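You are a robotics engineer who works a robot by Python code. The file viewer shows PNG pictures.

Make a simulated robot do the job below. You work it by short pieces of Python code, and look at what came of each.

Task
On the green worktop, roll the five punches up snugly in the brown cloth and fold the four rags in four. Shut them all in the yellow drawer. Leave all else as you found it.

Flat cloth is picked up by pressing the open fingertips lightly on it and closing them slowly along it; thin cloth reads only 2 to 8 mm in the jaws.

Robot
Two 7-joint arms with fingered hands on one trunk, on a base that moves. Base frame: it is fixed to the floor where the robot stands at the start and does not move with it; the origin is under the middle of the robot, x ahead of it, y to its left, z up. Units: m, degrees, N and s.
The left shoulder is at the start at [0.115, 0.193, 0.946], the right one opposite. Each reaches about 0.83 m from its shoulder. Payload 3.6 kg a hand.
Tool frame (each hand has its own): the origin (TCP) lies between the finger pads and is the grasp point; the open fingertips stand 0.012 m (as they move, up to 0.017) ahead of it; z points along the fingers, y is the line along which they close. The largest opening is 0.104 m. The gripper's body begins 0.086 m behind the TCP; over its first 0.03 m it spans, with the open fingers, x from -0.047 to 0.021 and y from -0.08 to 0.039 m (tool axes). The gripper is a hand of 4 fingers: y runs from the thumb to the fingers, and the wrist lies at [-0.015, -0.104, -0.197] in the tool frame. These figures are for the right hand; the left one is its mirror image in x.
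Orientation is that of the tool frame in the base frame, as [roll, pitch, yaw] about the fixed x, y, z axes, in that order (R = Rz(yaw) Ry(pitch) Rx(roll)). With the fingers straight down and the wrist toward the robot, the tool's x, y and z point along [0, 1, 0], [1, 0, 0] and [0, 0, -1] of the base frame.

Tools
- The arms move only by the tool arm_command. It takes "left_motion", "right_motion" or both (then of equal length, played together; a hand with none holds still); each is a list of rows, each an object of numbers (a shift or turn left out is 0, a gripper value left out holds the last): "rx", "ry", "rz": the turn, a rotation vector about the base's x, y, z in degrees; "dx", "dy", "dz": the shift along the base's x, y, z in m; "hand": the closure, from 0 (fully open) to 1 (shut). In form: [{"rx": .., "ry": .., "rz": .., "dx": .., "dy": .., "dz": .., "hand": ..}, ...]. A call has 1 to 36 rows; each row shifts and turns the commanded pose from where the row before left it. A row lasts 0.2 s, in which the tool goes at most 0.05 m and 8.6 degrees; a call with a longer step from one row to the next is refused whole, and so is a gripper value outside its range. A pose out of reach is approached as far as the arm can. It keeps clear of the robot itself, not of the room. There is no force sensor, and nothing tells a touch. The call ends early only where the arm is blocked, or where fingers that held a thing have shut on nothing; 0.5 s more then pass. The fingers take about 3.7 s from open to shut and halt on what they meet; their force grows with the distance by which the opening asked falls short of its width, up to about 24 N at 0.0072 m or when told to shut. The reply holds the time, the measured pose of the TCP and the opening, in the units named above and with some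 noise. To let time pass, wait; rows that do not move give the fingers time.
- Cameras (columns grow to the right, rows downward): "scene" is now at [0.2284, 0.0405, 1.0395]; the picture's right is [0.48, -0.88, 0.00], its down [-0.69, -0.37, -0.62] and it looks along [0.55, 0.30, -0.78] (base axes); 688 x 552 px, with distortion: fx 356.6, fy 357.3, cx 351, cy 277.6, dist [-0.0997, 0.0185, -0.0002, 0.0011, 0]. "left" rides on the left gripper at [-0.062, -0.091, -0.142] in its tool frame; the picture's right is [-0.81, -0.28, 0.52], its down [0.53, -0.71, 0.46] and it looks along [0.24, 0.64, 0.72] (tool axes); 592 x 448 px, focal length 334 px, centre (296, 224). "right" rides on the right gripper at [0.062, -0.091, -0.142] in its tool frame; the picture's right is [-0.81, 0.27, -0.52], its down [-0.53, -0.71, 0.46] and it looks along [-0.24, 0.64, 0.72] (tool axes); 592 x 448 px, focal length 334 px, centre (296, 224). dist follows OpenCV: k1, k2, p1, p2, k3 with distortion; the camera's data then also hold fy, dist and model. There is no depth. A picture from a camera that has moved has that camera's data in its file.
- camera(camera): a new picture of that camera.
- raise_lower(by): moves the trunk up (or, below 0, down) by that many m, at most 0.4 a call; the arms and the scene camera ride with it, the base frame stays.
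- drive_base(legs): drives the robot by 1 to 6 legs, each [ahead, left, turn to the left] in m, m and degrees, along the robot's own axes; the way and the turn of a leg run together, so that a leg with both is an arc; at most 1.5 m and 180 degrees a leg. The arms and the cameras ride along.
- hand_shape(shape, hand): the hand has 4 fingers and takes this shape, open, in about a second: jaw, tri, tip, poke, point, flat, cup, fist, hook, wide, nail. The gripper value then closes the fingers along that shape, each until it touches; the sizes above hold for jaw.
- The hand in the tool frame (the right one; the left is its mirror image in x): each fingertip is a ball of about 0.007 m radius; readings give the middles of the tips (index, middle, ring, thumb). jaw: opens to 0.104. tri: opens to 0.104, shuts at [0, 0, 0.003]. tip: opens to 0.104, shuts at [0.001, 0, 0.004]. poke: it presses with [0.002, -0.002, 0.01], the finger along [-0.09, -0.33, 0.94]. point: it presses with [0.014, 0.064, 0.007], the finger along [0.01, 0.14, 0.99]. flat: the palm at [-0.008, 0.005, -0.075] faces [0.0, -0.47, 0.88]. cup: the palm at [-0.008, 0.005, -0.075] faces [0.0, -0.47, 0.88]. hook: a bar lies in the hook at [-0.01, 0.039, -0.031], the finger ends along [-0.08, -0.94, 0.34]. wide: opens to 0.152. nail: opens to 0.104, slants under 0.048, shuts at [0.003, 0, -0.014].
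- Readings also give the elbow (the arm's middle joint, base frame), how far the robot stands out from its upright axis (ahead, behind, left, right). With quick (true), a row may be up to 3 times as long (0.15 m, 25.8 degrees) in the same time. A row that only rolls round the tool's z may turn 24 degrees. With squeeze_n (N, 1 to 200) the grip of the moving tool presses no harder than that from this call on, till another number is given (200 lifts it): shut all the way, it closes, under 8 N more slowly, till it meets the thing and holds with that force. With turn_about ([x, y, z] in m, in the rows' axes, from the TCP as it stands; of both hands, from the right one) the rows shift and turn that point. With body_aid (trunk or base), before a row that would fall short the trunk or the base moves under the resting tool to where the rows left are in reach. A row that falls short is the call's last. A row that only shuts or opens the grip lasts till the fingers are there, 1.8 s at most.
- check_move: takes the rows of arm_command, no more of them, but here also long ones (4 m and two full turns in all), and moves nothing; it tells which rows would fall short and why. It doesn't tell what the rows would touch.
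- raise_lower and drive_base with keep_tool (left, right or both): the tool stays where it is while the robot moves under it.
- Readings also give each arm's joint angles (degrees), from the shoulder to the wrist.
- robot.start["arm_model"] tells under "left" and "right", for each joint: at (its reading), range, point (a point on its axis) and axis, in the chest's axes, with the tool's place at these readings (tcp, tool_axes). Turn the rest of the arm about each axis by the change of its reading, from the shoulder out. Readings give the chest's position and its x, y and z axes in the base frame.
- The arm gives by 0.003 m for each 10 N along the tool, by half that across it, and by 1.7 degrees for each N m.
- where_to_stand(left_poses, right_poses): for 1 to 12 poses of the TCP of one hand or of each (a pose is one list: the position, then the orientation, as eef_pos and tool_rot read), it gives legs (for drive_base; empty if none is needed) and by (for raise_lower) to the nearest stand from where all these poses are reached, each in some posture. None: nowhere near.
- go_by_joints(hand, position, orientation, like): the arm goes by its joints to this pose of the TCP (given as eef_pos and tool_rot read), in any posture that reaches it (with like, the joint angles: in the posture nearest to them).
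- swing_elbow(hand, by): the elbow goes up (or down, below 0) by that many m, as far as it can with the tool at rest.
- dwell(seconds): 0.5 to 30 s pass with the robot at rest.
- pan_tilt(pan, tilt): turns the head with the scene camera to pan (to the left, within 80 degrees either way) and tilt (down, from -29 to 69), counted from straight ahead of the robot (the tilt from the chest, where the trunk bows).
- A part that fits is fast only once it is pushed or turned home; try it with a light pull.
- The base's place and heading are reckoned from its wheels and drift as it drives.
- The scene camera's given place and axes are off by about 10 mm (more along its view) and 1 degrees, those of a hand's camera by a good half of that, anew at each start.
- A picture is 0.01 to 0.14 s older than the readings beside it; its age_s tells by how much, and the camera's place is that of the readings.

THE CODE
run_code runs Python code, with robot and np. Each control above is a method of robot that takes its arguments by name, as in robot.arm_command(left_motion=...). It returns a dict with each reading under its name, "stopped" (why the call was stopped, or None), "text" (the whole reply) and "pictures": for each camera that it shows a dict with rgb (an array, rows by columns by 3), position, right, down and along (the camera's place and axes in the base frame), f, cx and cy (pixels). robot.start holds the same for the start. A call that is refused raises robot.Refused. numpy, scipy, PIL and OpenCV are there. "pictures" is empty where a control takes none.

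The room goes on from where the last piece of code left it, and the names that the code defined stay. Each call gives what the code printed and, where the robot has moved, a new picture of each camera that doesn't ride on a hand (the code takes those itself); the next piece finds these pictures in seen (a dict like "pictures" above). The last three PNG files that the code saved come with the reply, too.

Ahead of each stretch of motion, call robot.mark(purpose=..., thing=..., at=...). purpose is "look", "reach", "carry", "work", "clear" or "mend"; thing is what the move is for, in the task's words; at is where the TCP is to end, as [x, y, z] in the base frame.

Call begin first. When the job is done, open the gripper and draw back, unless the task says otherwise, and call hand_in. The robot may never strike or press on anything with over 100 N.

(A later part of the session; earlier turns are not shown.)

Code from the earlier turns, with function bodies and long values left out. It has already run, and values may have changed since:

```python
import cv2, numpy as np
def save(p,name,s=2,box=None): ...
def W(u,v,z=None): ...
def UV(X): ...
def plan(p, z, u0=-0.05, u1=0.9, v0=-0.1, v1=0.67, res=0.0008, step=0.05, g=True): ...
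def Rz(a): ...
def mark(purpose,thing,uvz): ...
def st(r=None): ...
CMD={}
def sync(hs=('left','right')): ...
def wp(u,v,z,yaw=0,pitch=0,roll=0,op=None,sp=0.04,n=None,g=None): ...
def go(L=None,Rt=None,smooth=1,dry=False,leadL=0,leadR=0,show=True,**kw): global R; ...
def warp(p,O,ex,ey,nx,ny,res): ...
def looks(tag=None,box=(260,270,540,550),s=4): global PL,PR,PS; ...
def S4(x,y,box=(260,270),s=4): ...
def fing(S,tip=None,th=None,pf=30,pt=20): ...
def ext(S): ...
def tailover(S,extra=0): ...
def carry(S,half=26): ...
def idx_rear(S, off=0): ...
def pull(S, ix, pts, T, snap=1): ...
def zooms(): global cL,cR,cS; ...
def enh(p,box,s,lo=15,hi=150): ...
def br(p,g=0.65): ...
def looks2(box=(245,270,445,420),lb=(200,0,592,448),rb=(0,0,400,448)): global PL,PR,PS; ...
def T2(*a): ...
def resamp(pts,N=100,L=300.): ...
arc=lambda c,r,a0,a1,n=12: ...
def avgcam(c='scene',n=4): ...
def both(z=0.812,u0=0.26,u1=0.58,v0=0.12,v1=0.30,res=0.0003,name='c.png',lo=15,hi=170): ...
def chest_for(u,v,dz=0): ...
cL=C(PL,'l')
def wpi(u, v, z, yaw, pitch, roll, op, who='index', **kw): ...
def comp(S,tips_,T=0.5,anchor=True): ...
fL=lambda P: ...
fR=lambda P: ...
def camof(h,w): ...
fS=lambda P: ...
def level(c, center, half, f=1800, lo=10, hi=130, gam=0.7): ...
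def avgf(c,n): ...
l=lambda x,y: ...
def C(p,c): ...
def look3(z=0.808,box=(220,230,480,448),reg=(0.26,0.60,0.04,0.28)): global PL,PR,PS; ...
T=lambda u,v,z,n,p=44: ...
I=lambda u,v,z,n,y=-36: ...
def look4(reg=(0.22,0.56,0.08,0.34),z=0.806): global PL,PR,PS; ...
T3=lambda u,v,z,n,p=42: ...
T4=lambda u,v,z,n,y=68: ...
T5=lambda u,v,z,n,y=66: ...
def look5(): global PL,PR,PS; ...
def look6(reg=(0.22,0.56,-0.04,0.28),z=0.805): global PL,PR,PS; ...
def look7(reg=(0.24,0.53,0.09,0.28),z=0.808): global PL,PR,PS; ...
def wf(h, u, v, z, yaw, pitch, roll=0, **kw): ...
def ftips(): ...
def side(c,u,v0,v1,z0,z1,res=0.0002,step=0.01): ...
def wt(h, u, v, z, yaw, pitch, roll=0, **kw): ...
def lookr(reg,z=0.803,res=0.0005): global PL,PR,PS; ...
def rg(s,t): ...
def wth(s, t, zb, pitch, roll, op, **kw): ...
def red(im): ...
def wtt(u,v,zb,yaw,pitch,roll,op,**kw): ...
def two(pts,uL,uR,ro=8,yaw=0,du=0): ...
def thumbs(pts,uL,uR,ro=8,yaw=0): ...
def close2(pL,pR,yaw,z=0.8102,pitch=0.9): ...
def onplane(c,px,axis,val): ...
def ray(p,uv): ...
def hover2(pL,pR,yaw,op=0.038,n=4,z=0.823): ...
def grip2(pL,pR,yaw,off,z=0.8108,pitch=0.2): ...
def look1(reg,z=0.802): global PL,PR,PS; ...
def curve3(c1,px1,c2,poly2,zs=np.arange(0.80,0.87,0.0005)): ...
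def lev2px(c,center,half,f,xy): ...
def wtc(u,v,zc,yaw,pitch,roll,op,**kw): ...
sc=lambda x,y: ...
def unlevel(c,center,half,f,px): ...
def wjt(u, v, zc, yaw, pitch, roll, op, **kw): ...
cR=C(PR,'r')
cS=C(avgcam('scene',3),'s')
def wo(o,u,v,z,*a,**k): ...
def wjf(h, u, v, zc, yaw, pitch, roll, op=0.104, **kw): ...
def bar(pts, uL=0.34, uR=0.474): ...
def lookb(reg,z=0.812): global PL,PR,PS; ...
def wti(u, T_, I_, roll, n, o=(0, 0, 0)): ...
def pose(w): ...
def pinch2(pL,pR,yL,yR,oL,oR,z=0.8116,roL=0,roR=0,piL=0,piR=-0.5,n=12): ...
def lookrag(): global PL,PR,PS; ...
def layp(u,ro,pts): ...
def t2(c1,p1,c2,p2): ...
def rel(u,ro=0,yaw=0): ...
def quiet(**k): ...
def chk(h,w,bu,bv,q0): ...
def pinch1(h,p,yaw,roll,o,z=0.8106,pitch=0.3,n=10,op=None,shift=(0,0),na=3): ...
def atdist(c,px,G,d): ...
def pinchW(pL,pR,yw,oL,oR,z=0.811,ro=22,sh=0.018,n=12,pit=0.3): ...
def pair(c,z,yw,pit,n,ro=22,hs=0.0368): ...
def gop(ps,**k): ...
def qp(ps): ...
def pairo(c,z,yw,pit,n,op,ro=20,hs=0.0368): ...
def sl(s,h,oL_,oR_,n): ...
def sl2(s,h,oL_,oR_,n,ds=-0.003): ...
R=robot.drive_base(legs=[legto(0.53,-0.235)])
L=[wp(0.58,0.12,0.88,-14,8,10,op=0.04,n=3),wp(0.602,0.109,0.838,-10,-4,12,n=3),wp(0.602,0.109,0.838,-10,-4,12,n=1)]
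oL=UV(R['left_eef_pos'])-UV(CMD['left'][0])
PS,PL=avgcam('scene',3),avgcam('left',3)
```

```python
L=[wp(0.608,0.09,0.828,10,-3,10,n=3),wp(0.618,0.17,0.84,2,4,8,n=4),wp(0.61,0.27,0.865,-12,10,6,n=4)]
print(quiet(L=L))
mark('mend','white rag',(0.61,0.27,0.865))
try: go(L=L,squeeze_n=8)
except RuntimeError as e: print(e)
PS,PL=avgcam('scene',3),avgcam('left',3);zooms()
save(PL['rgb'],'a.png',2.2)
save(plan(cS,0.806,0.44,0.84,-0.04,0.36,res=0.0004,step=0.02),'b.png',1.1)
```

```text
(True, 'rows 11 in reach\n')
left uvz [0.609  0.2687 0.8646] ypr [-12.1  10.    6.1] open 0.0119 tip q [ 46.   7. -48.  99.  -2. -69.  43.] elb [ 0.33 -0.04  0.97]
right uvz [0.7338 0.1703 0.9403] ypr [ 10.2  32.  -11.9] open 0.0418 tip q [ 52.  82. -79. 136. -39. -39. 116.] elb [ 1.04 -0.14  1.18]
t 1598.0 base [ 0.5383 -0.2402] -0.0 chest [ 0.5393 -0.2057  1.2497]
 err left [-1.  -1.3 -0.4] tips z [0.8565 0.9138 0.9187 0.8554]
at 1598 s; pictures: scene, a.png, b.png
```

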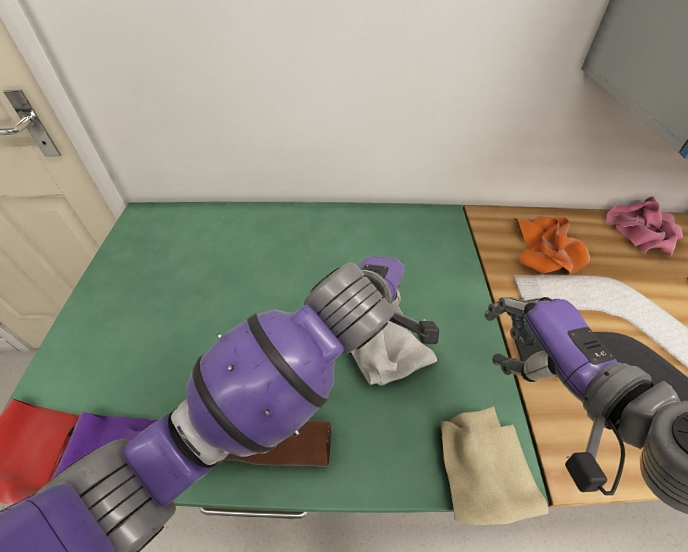

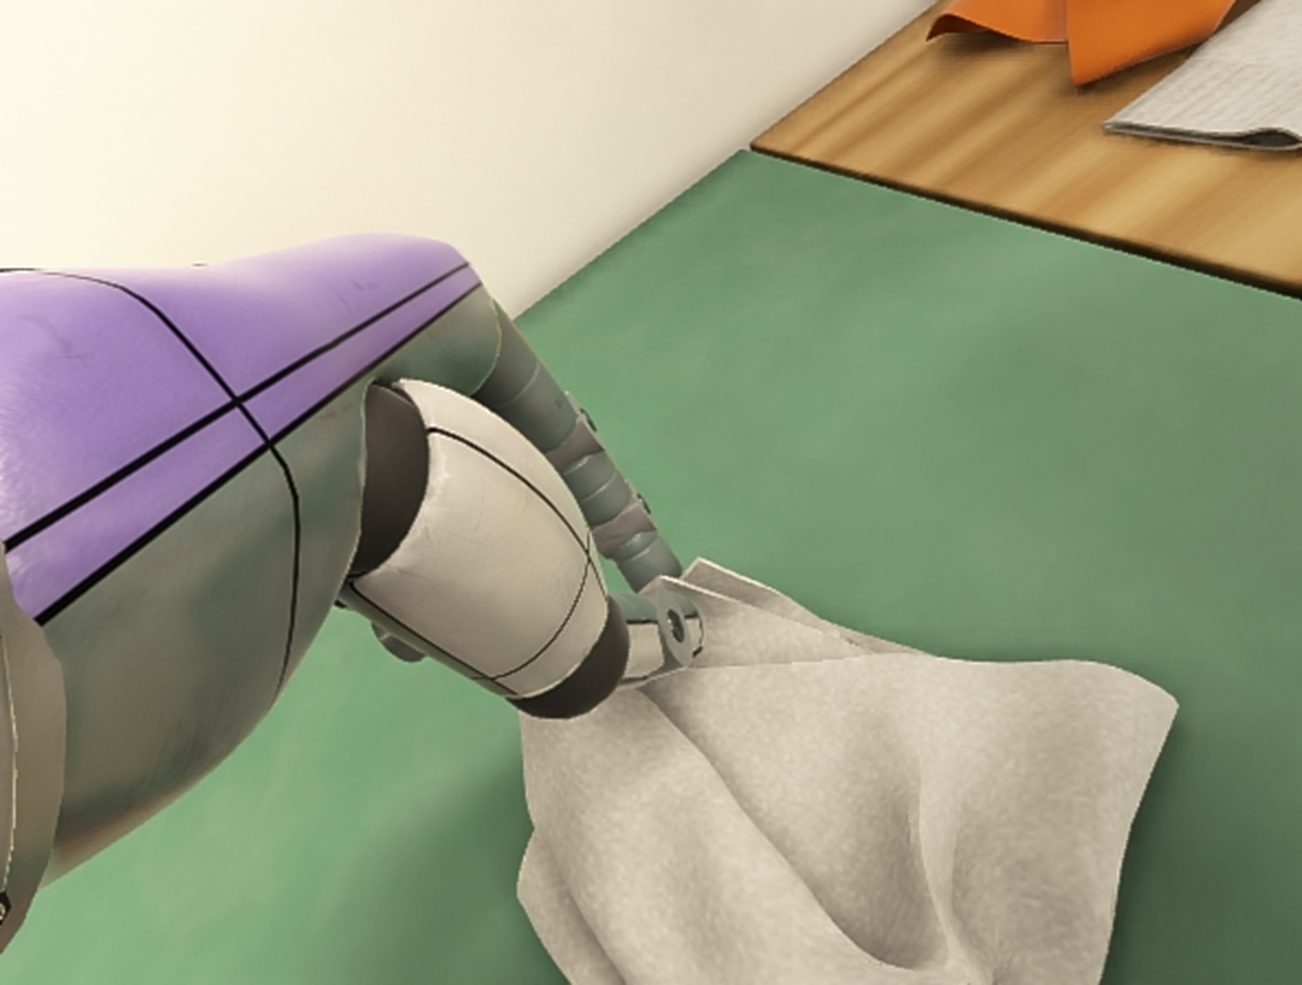

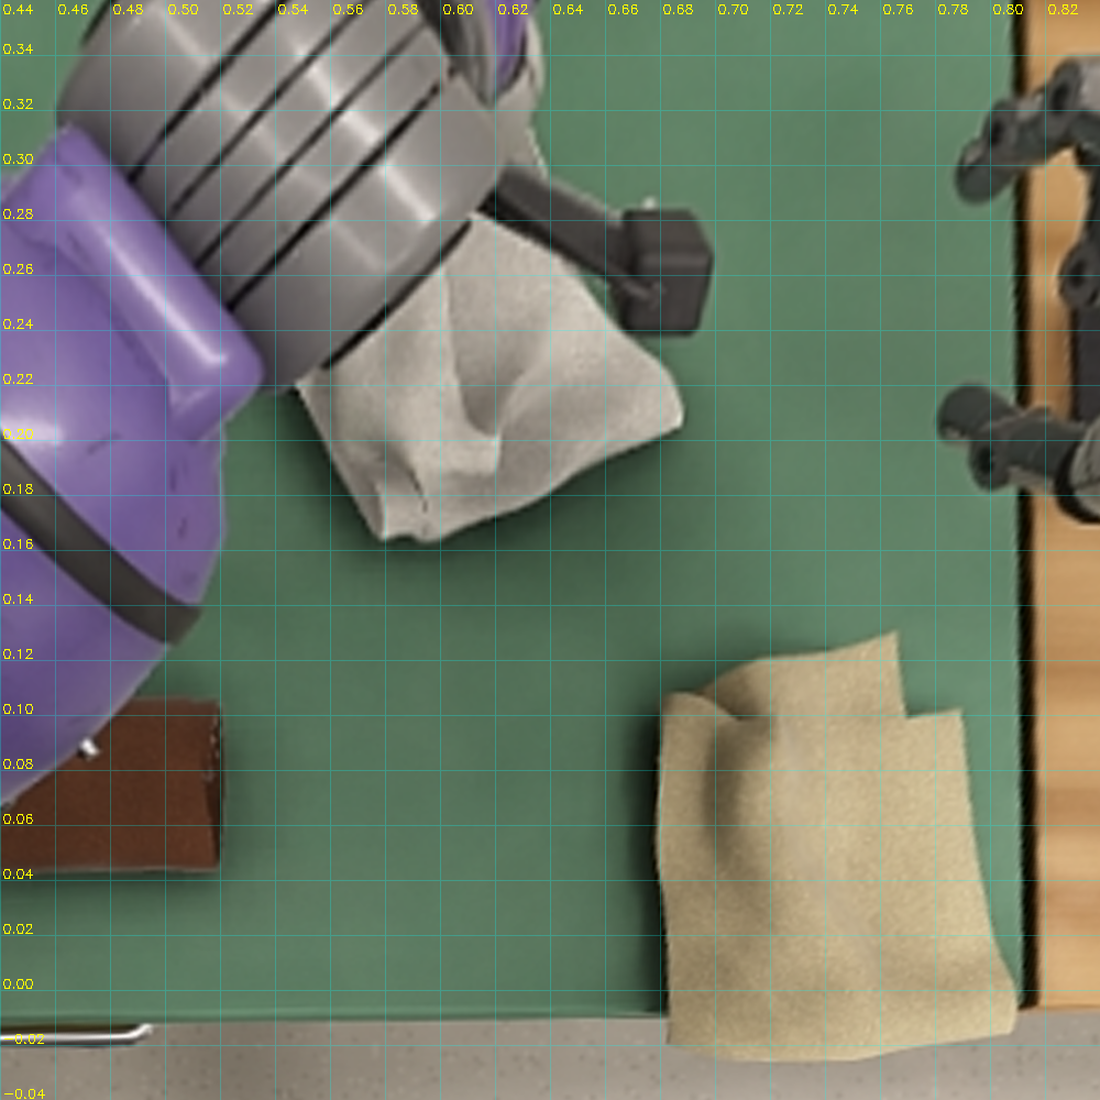

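```python
L=[wp(0.58,0.28,0.96,-26,22,2,n=4),wp(0.53,0.29,1.06,-38,38,-2,n=4),wp(0.49,0.30,1.15,-46,50,0,n=4)]
print(quiet(L=L))
mark('mend','white rag',(0.49,0.30,1.15))
go(L=L,squeeze_n=7)
```

```text
(True, 'rows 12 in reach\n')
left uvz [0.4881 0.2988 1.1501] ypr [-45.8  50.1   0.2] open 0.0101 tip q [ 62.  49. -38. 121.  53. -27.  14.] elb [ 0.12 -0.03  1.09]
right uvz [0.7336 0.1704 0.9402] ypr [ 10.2  32.  -11.9] open 0.0418 tip q [ 52.  82. -79. 136. -39. -39. 116.] elb [ 1.04 -0.14  1.18]
t 1600.9 base [ 0.5383 -0.2402] -0.0 chest [ 0.5392 -0.2053  1.2493]
 err left [-1.9 -1.2  0.1] tips z [1.1482 1.18   1.1814 1.1364]
at 1601 s; pictures: scene
```

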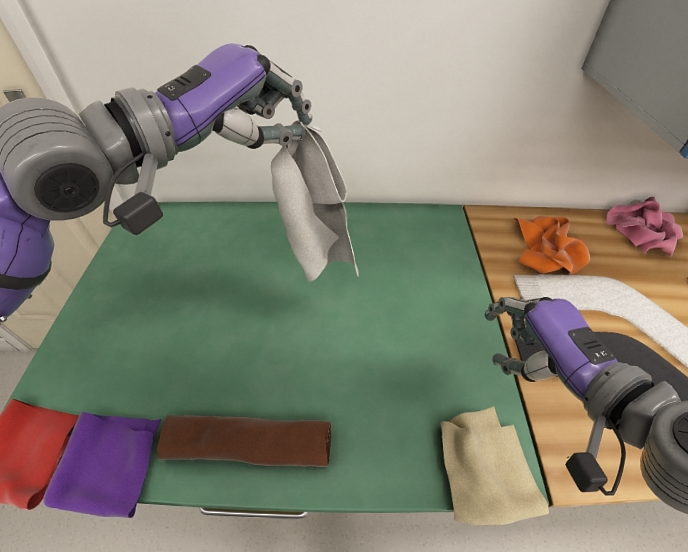

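```python
PS,PL,PR=avgcam('scene',1),avgcam('left',1),avgcam('right',1);zooms()
save(np.hstack([PL['rgb'],PR['rgb']]),'a.png',1.4)
save(PS['rgb'],'c.png',4,(200,90,430,360))
```

```text
at 1602 s; pictures: a.png, c.png
```

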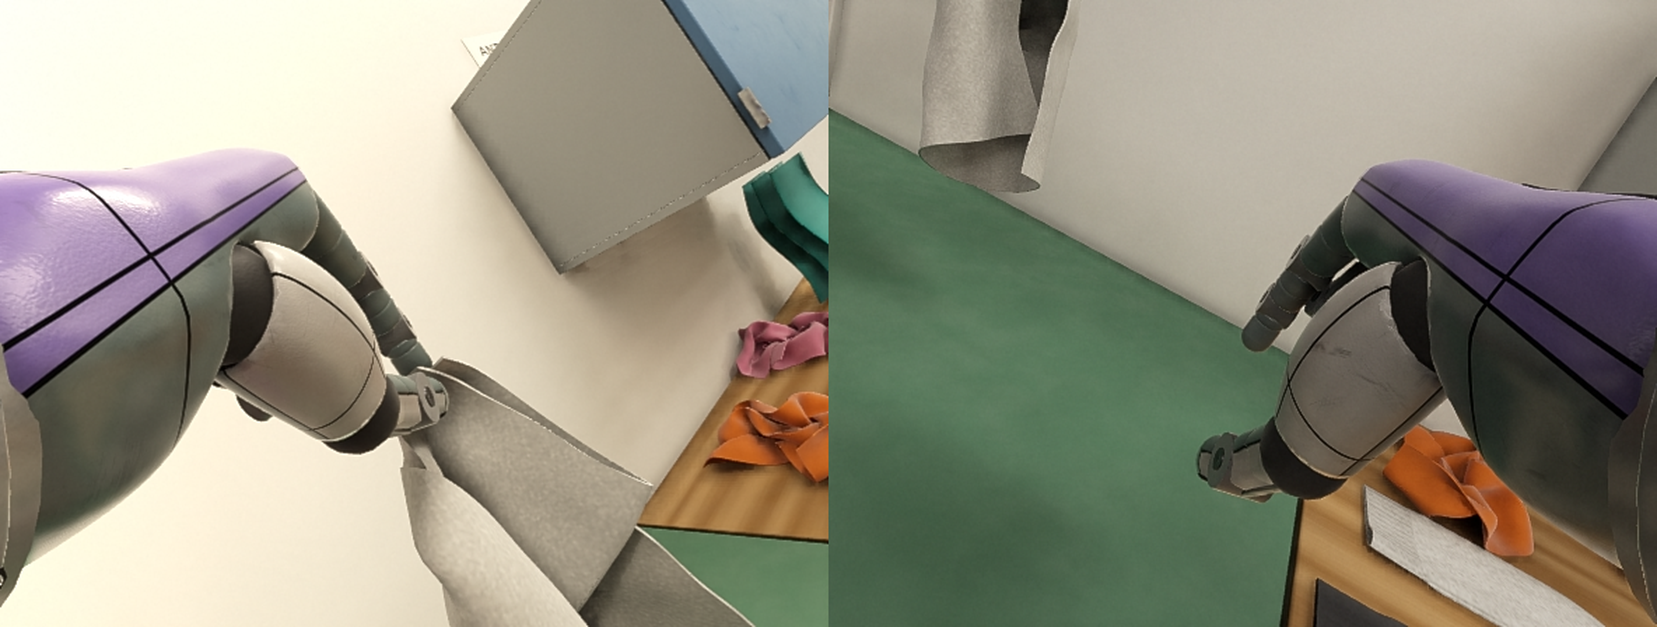

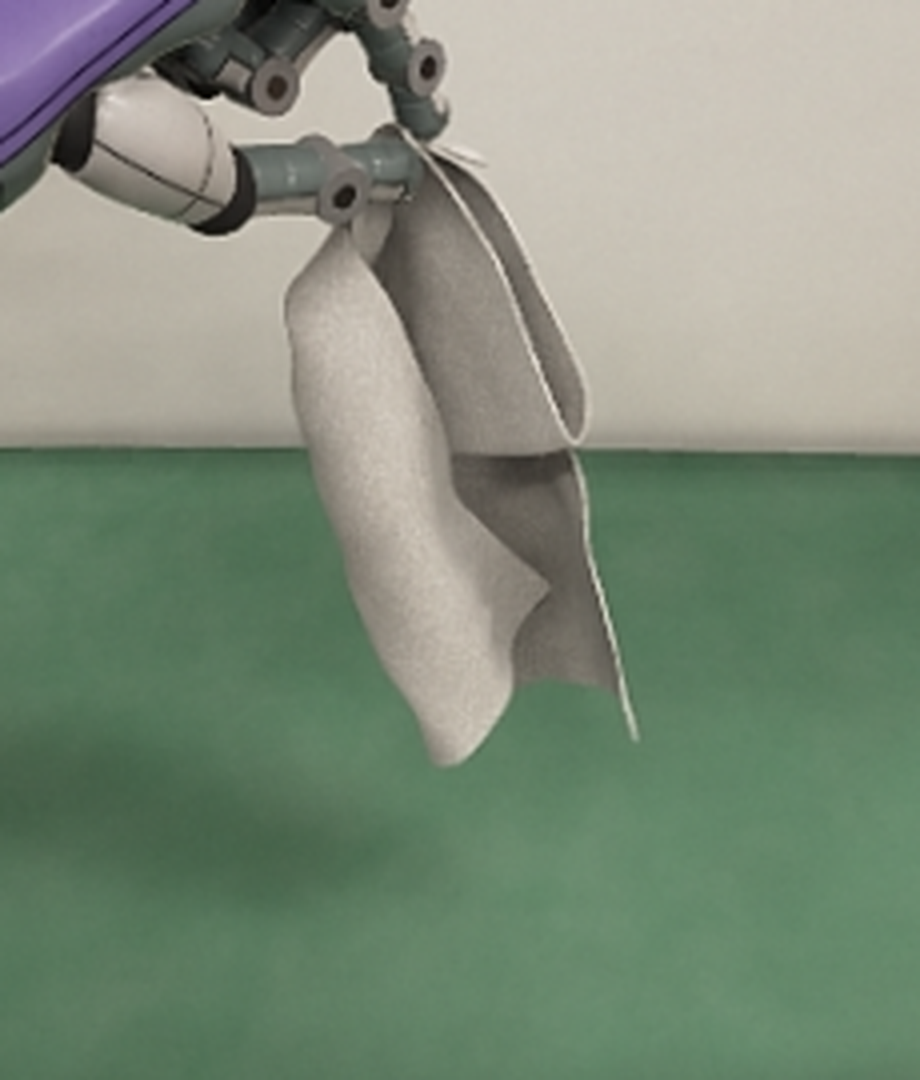

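```python
G=np.array(R['left_eef_pos'])
X,e=t2(cS,(358.75,275),cR,(138.6,123.6));print('L4',X,e,np.linalg.norm(W(*X)-G))
print('lobe',t2(cS,(312,281),cR,(66,108)))
print('L1',atdist(cS,(337,236.3),G,0.225),atdist(cS,(337,236.3),G,0.24))
print('loop',atdist(cS,(344,200),G,0.12))
save(PR['rgb'],'a.png',6,(40,0,220,160))
print(UV(cS['position']),UV(cR['position']))
```

```text
L4 [0.557 0.265 0.948] 0.0012 0.216196711929442
lobe (array([0.489, 0.266, 0.93 ]), 0.0008)
L1 [array([0.538, 0.083, 1.19 ]), array([0.522, 0.356, 0.935])] [array([0.539, 0.07 , 1.202]), array([0.521, 0.369, 0.923])]
loop [array([0.539, 0.191, 1.134]), array([0.535, 0.313, 1.041])]
[ 0.5467 -0.0658  1.3293] [0.7331 0.0071 1.0189]
at 1602 s; pictures: a.png
```

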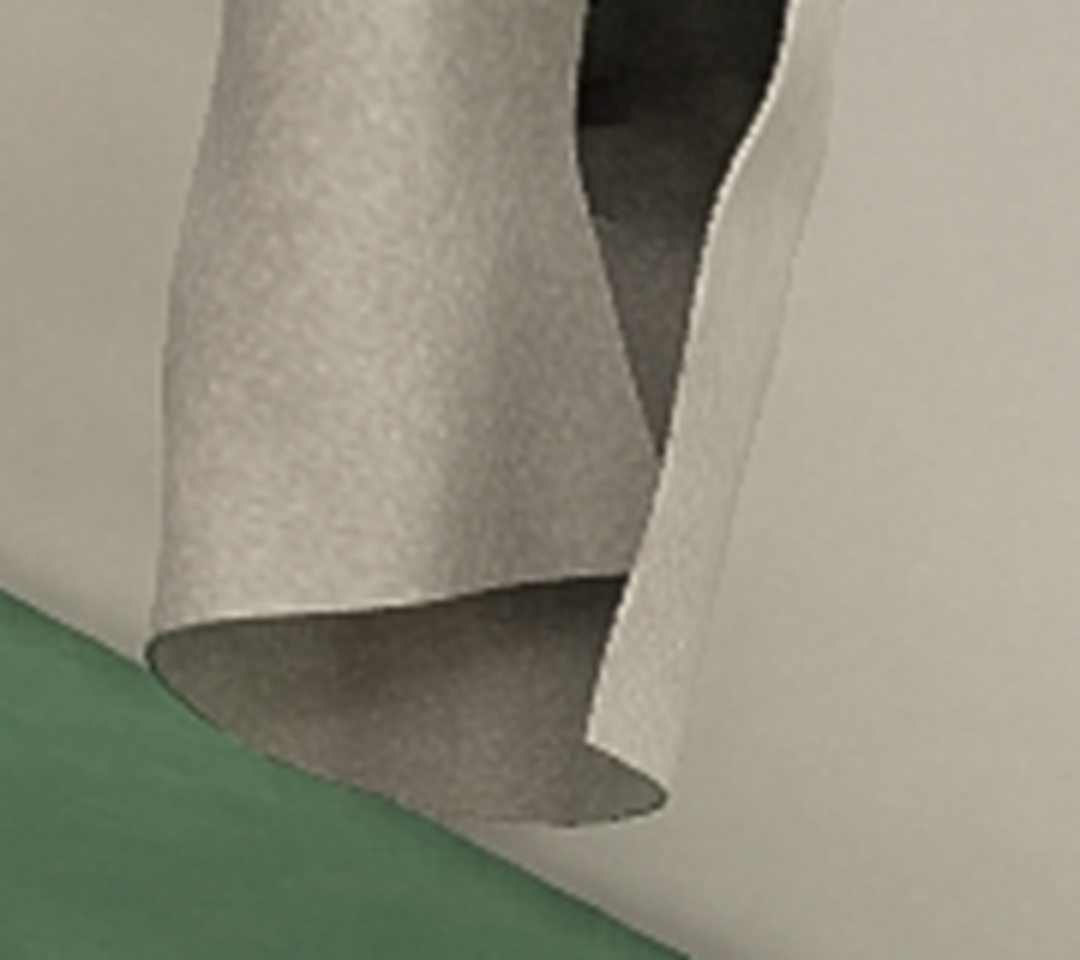

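```python
mark('reach','white rag',(0.553,0.278,0.966))
R=robot.swing_elbow(hand='right',by=-0.12);sync();st()
Rt=[wp(0.66,0.19,0.975,42,24,12,op=0.04,n=6),wp(0.572,0.225,0.995,76,14,38,op=0.036,n=7)]
print(quiet(Rt=Rt))
go(Rt=Rt,squeeze_n=7,smooth=2)
PS,PR=avgcam('scene',1),avgcam('right',1);zooms();ftips()
save(PR['rgb'],'a.png',2.2)
save(PS['rgb'],'c.png',4,(230,110,500,380))
```

```text
left uvz [0.4886 0.2989 1.1493] ypr [-45.6  50.1   0.3] open 0.0101 tip q [ 61.  49. -38. 120.  53. -27.  14.] elb [ 0.12 -0.03  1.09]
right uvz [0.734  0.1706 0.9402] ypr [ 10.1  32.  -12.1] open 0.0418 tip q [ -7.  55.  -5. 135.   3. -27.  54.] elb [ 0.98 -0.24  1.07]
t 1604.4 base [ 0.5383 -0.2402] -0.0 chest [ 0.5394 -0.2056  1.2502]
(True, 'rows 13 in reach\n')
left uvz [0.4888 0.2987 1.1494] ypr [-45.6  50.1   0.3] open 0.0101 tip q [ 61.  49. -38. 121.  53. -27.  14.] elb [ 0.12 -0.03  1.09]
right uvz [0.572  0.2253 0.9953] ypr [75.9 13.7 38. ] open 0.0371 tip q [ 58.  46. -56. 132.  26. -52.  -6.] elb [ 0.94 -0.03  1.07]
t 1607.5 base [ 0.5383 -0.2402] -0.0 chest [ 0.5394 -0.2057  1.2501]
 err right [-0.   0.3  0.3] tips z [0.9909 1.0291 1.045  0.98  ]
left [[0.495, 0.3035, 1.1545], [0.4496, 0.272, 1.1863], [0.4314, 0.2799, 1.1876], [0.4879, 0.2963, 1.1427]]
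right [[0.5477, 0.2343, 0.9979], [0.5803, 0.1998, 1.0361], [0.5888, 0.2052, 1.052], [0.596, 0.2208, 0.987]]
at 1607 s; pictures: scene, a.png, c.png
```

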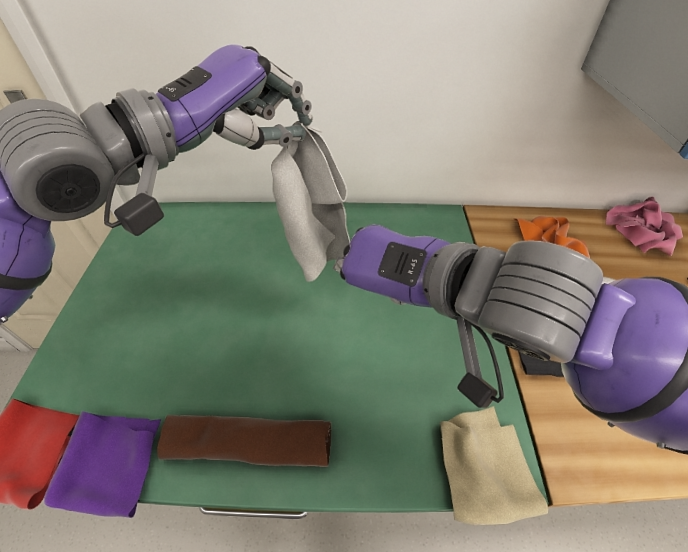

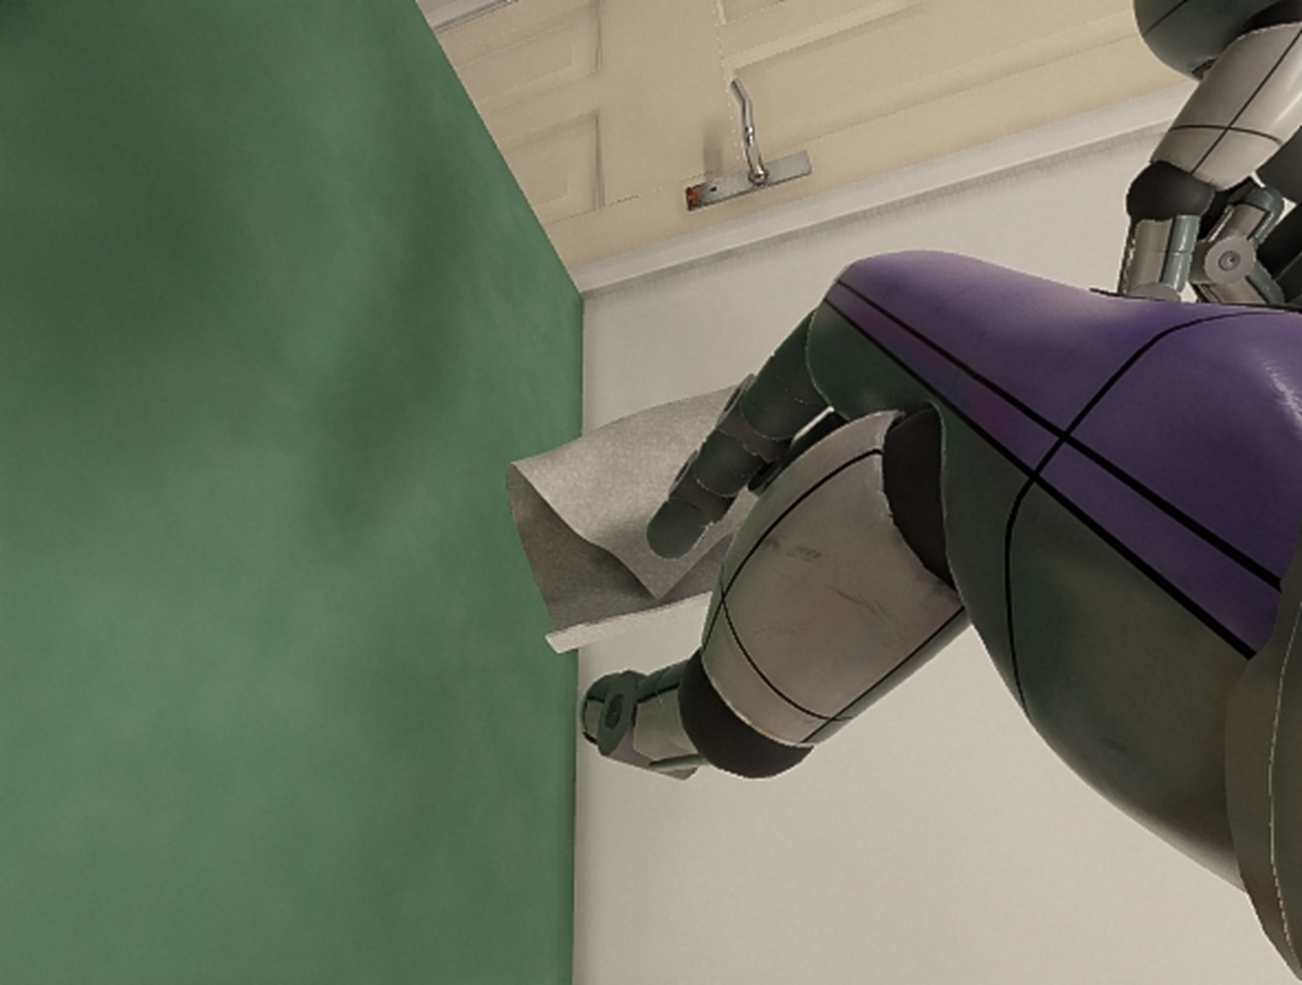

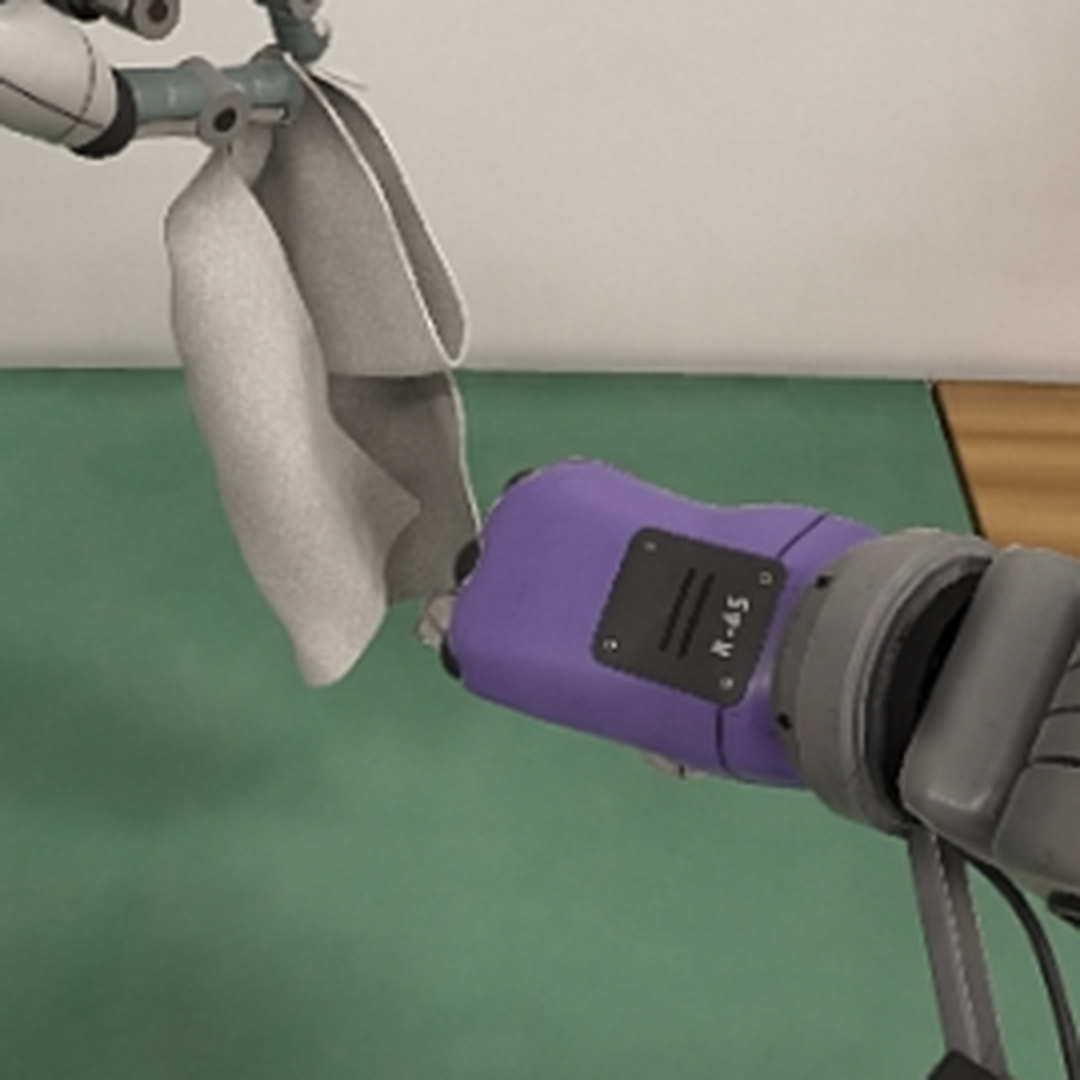

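```python
print('L1',t2(cS,(334.5,236.3),cR,(658/2.2,597/2.2)))
print('L4',t2(cS,(358.75,275),cR,(545/2.2,637/2.2)))
go(Rt=[wp(0.560,0.252,0.972,78,12,40,op=0.028,n=3),wp(0.555,0.279,0.961,80,10,40,op=0.026,n=4)],squeeze_n=7,smooth=1)
PS,PR=avgcam('scene',1),avgcam('right',1);zooms();ftips()
save(PR['rgb'],'a.png',4,(170,150,450,400))
```

```text
L1 (array([0.52 , 0.324, 0.966]), 0.0005)
L4 (array([0.557, 0.265, 0.947]), 0.0008)
left uvz [0.4887 0.2988 1.1494] ypr [-45.6  50.1   0.3] open 0.0101 tip q [ 61.  49. -38. 120.  53. -27.  14.] elb [ 0.12 -0.03  1.09]
right uvz [0.5549 0.2796 0.9613] ypr [80.1  9.9 40.1] open 0.0246 tip q [ 64.  40. -62. 117.  31. -45. -17.] elb [ 0.91 -0.    1.07]
t 1609.4 base [ 0.5383 -0.2402] -0.0 chest [ 0.5394 -0.2056  1.2501]
 err right [-0.1  0.6  0.3] tips z [0.9548 0.995  1.0101 0.9486]
left [[0.4949, 0.3036, 1.1545], [0.4495, 0.2721, 1.1863], [0.4313, 0.28, 1.1876], [0.4878, 0.2963, 1.1427]]
right [[0.5357, 0.2858, 0.9618], [0.5614, 0.2546, 1.002], [0.5681, 0.2614, 1.0171], [0.5755, 0.2785, 0.9556]]
at 1610 s; pictures: scene, a.png
```

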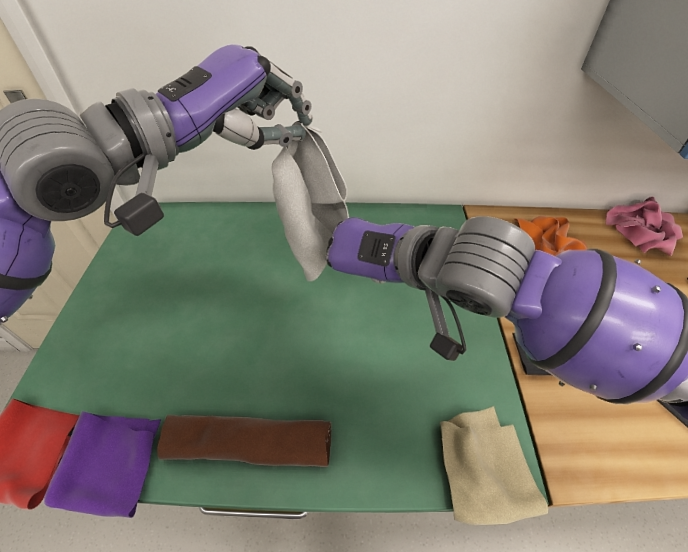

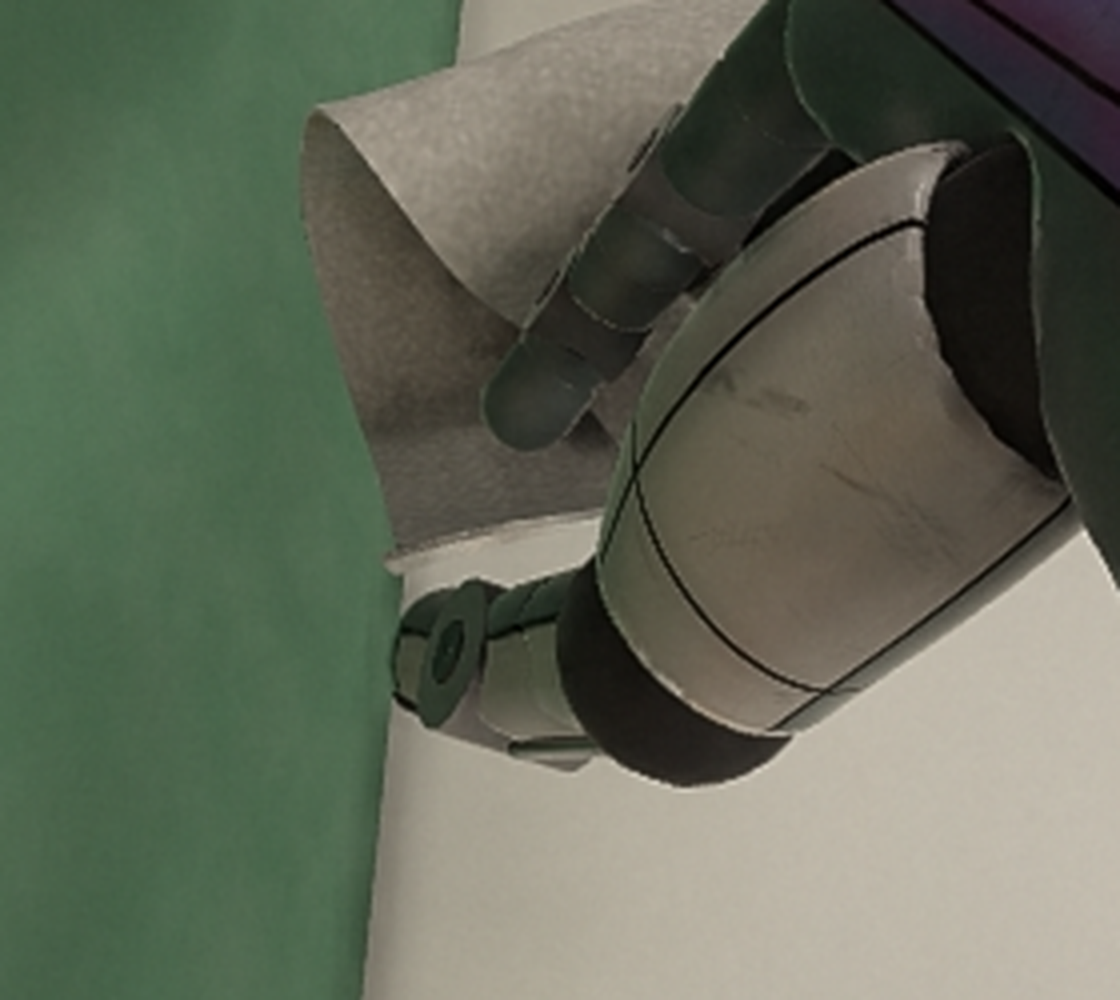

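```python
try: go(Rt=[wp(0.556,0.282,0.962,80,10,40,g=1,n=7),wp(0.556,0.282,0.962,80,10,40,g=1,n=2)],squeeze_n=8,smooth=0)
except RuntimeError as e: print(e)
PR=avgcam('right',1)
save(PR['rgb'],'a.png',4,(170,150,450,400))
```

```text
left uvz [0.4886 0.2988 1.1494] ypr [-45.6  50.1   0.3] open 0.0101 tip q [ 61.  49. -38. 120.  53. -27.  14.] elb [ 0.12 -0.03  1.09]
right uvz [0.5559 0.2821 0.9614] ypr [80.1  9.9 40.1] open 0.0 tip q [ 64.  40. -62. 116.  31. -44. -17.] elb [ 0.91 -0.    1.07]
t 1614.1 base [ 0.5383 -0.2402] -0.0 chest [ 0.5394 -0.2056  1.2501]
 err right [-0.1  0.1 -0.6] tips z [0.9491 1.0018 1.0178 0.9492]
at 1615 s; pictures: scene, a.png
```

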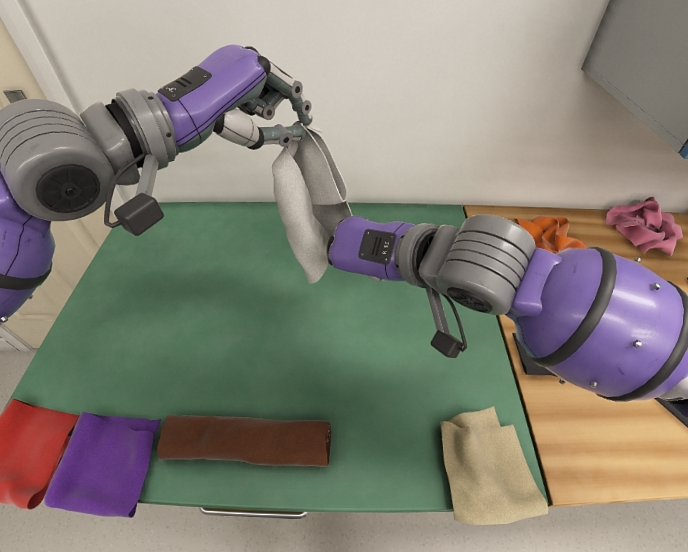

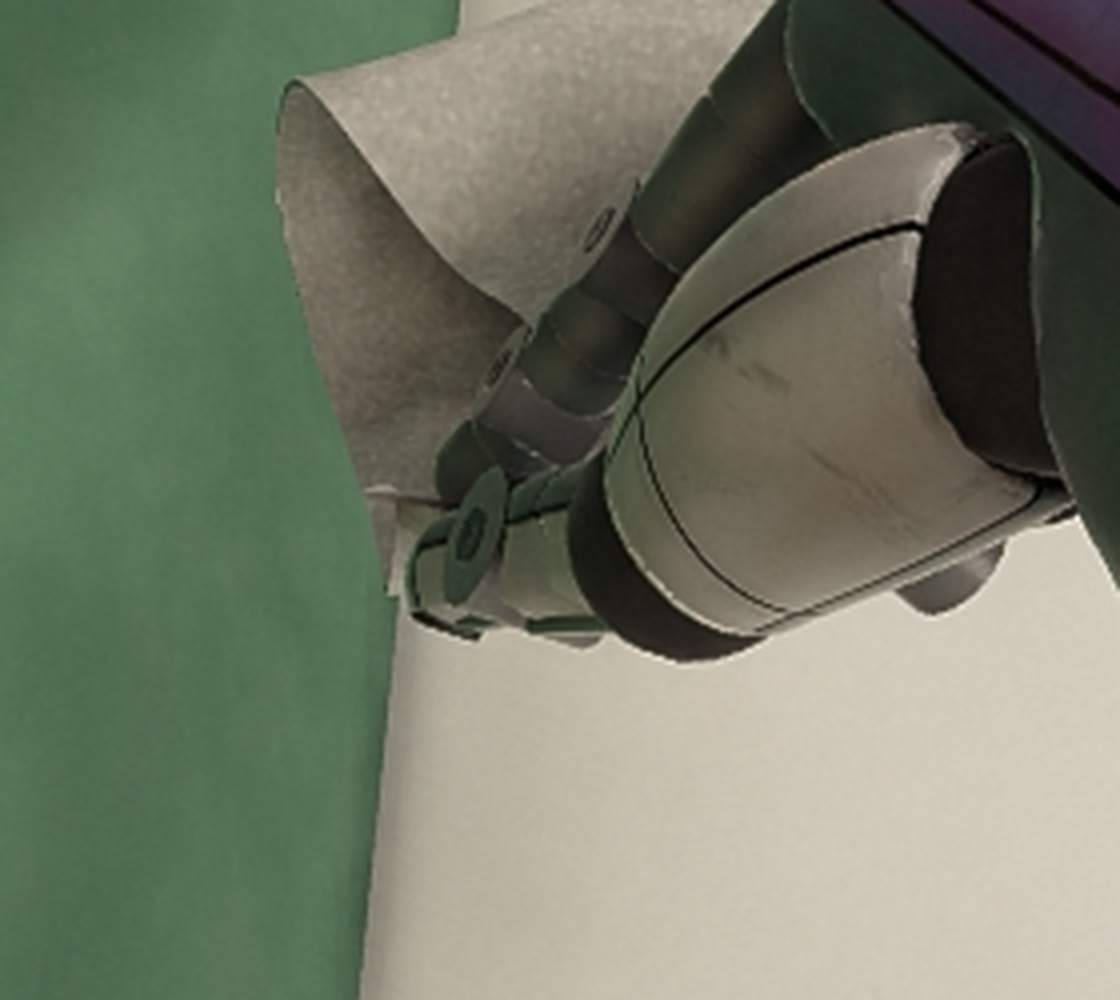

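```python
mark('mend','white rag',(0.59,0.28,0.985))
try: go(Rt=[wp(0.59,0.28,0.985,78,14,34,n=4)],squeeze_n=7,smooth=1)
except RuntimeError as e: print(e)
PS,PR=avgcam('scene',1),avgcam('right',1);zooms();ftips()
save(PR['rgb'],'a.png',4,(130,130,450,400))
save(PS['rgb'],'c.png',4,(230,110,500,380))
```

```text
left uvz [0.4886 0.2988 1.1494] ypr [-45.6  50.1   0.3] open 0.0101 tip q [ 61.  49. -38. 120.  53. -27.  14.] elb [ 0.12 -0.03  1.09]
right uvz [0.5902 0.2806 0.9844] ypr [78.  14.1 34.1] open 0.0 tip q [ 67.  48. -59. 117.  46. -40. -19.] elb [ 0.95 -0.01  1.1 ]
t 1617.9 base [ 0.5383 -0.2402] -0.0 chest [ 0.5394 -0.2056  1.2501]
 err right [ 0.2  0.6 -0.6] tips z [0.9738 1.029  1.0415 0.9726]
left [[0.4948, 0.3036, 1.1545], [0.4495, 0.2721, 1.1863], [0.4312, 0.28, 1.1876], [0.4877, 0.2964, 1.1427]]
right [[0.5853, 0.2835, 0.9808], [0.5997, 0.2526, 1.036], [0.6072, 0.2607, 1.0485], [0.5992, 0.2822, 0.9796]]
at 1620 s; pictures: scene, a.png, c.png
```

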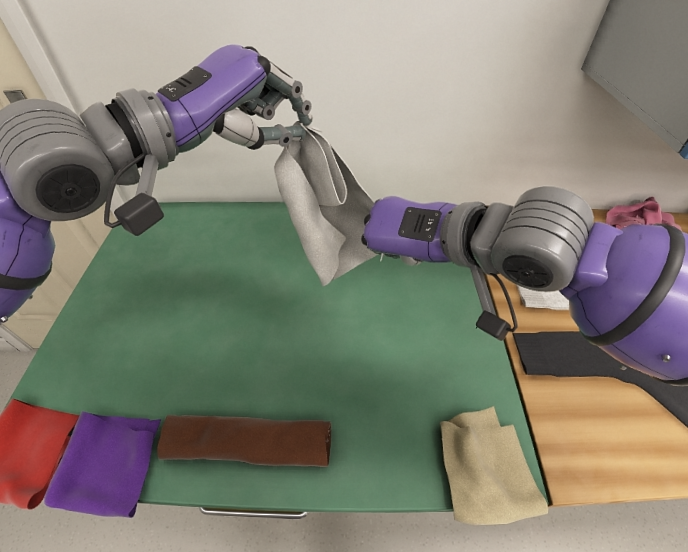

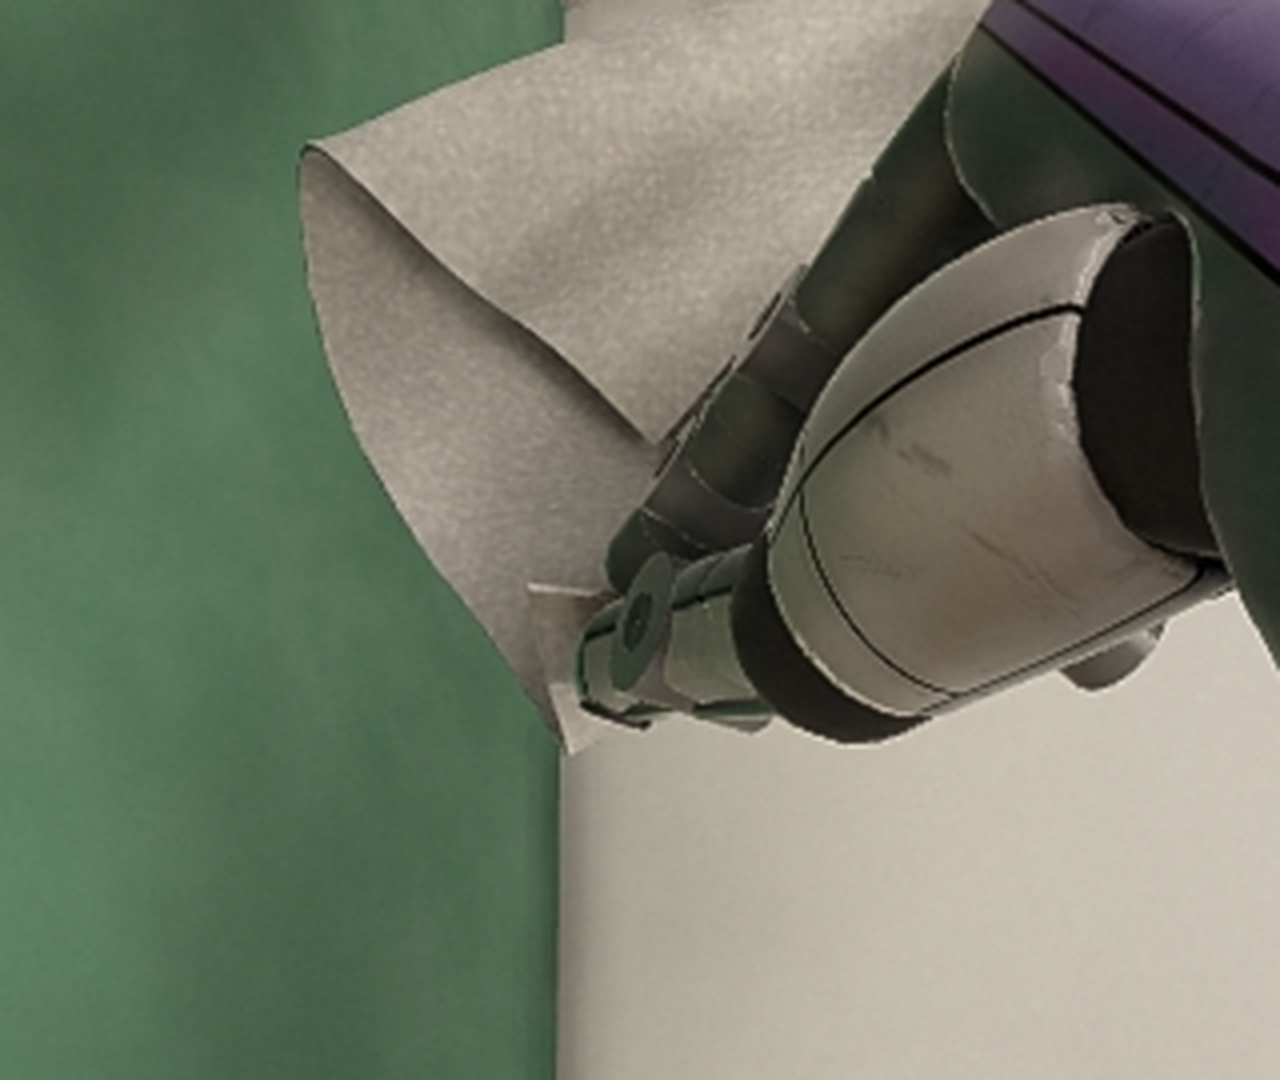

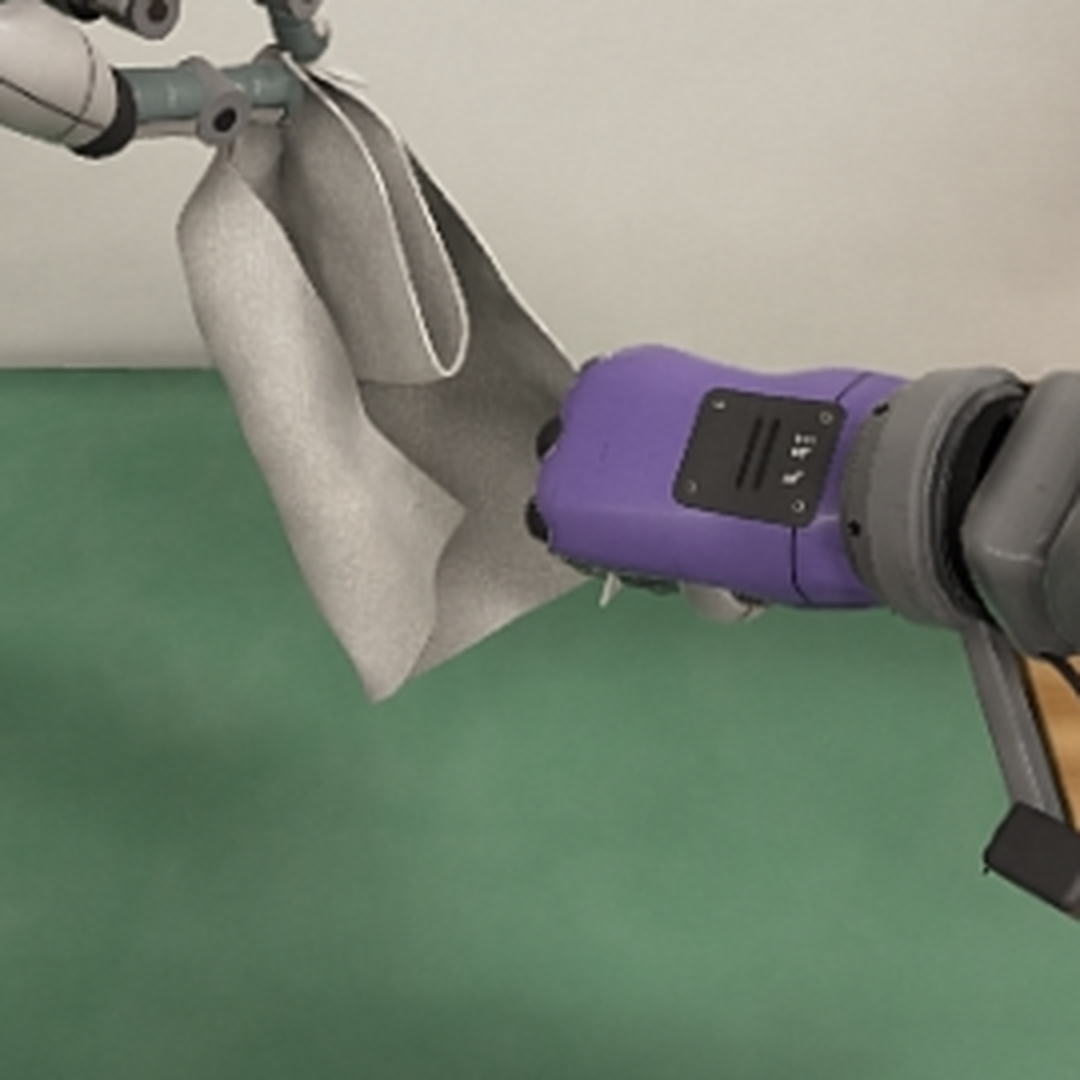

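```python
Rt=[wp(0.615,0.28,1.06,72,28,16,n=4),wp(0.60,0.28,1.16,64,44,0,n=5),wp(0.60,0.28,1.16,64,44,0,n=9)]
L=[wp(0.455,0.31,1.11,-48,42,0,n=4),wp(0.50,0.35,1.02,-50,30,0,n=5),wp(0.50,0.35,1.015,-50,30,0,op=0.03,n=5),wp(0.43,0.32,1.01,-48,26,0,op=0.038,n=4)]
print(quiet(L=L,Rt=Rt))
mark('mend','white rag',(0.60,0.28,1.16))
go(L=L,Rt=Rt,squeeze_n=7)
```

```text
(True, 'rows 18 in reach\n')
left uvz [0.4301 0.3195 1.0107] ypr [-48.1  25.9  -0.2] open 0.038 tip q [ 69.  53. -53. 105.  76. -35. -10.] elb [ 0.11 -0.02  1.12]
right uvz [0.6003 0.2804 1.1592] ypr [63.9 44.2 -0.1] open 0.0 tip q [ 74.  54. -44. 110. 109. -34. -33.] elb [ 0.97 -0.01  1.14]
t 1629.7 base [ 0.5383 -0.2402] -0.0 chest [ 0.5396 -0.205   1.2491]
 err left [ 0.1 -0.5  0.7] tips z [1.0116 1.044  1.0506 0.9899]
 err right [ 0.3  0.4 -0.8] tips z [1.1517 1.1929 1.1953 1.1428]
at 1630 s; pictures: scene
```

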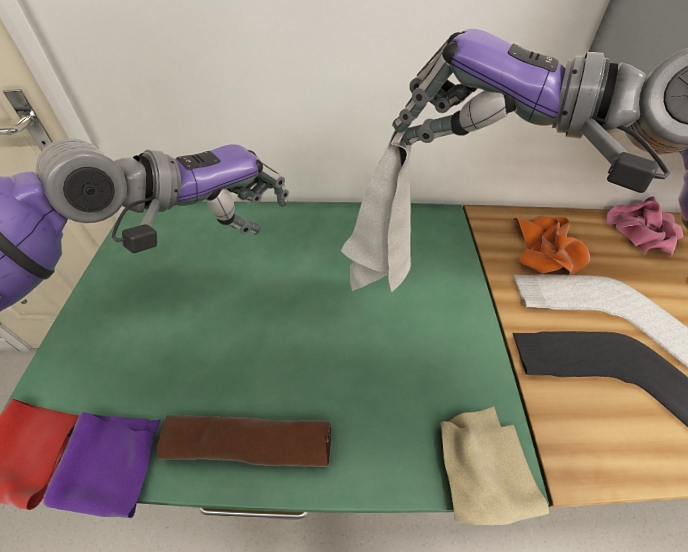

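```python
PS,PL,PR=avgcam('scene',1),avgcam('left',1),avgcam('right',1);zooms()
save(PL['rgb'],'a.png',2.2)
save(PS['rgb'],'c.png',4,(250,80,480,360))
```

```text
at 1633 s; pictures: a.png, c.png
```

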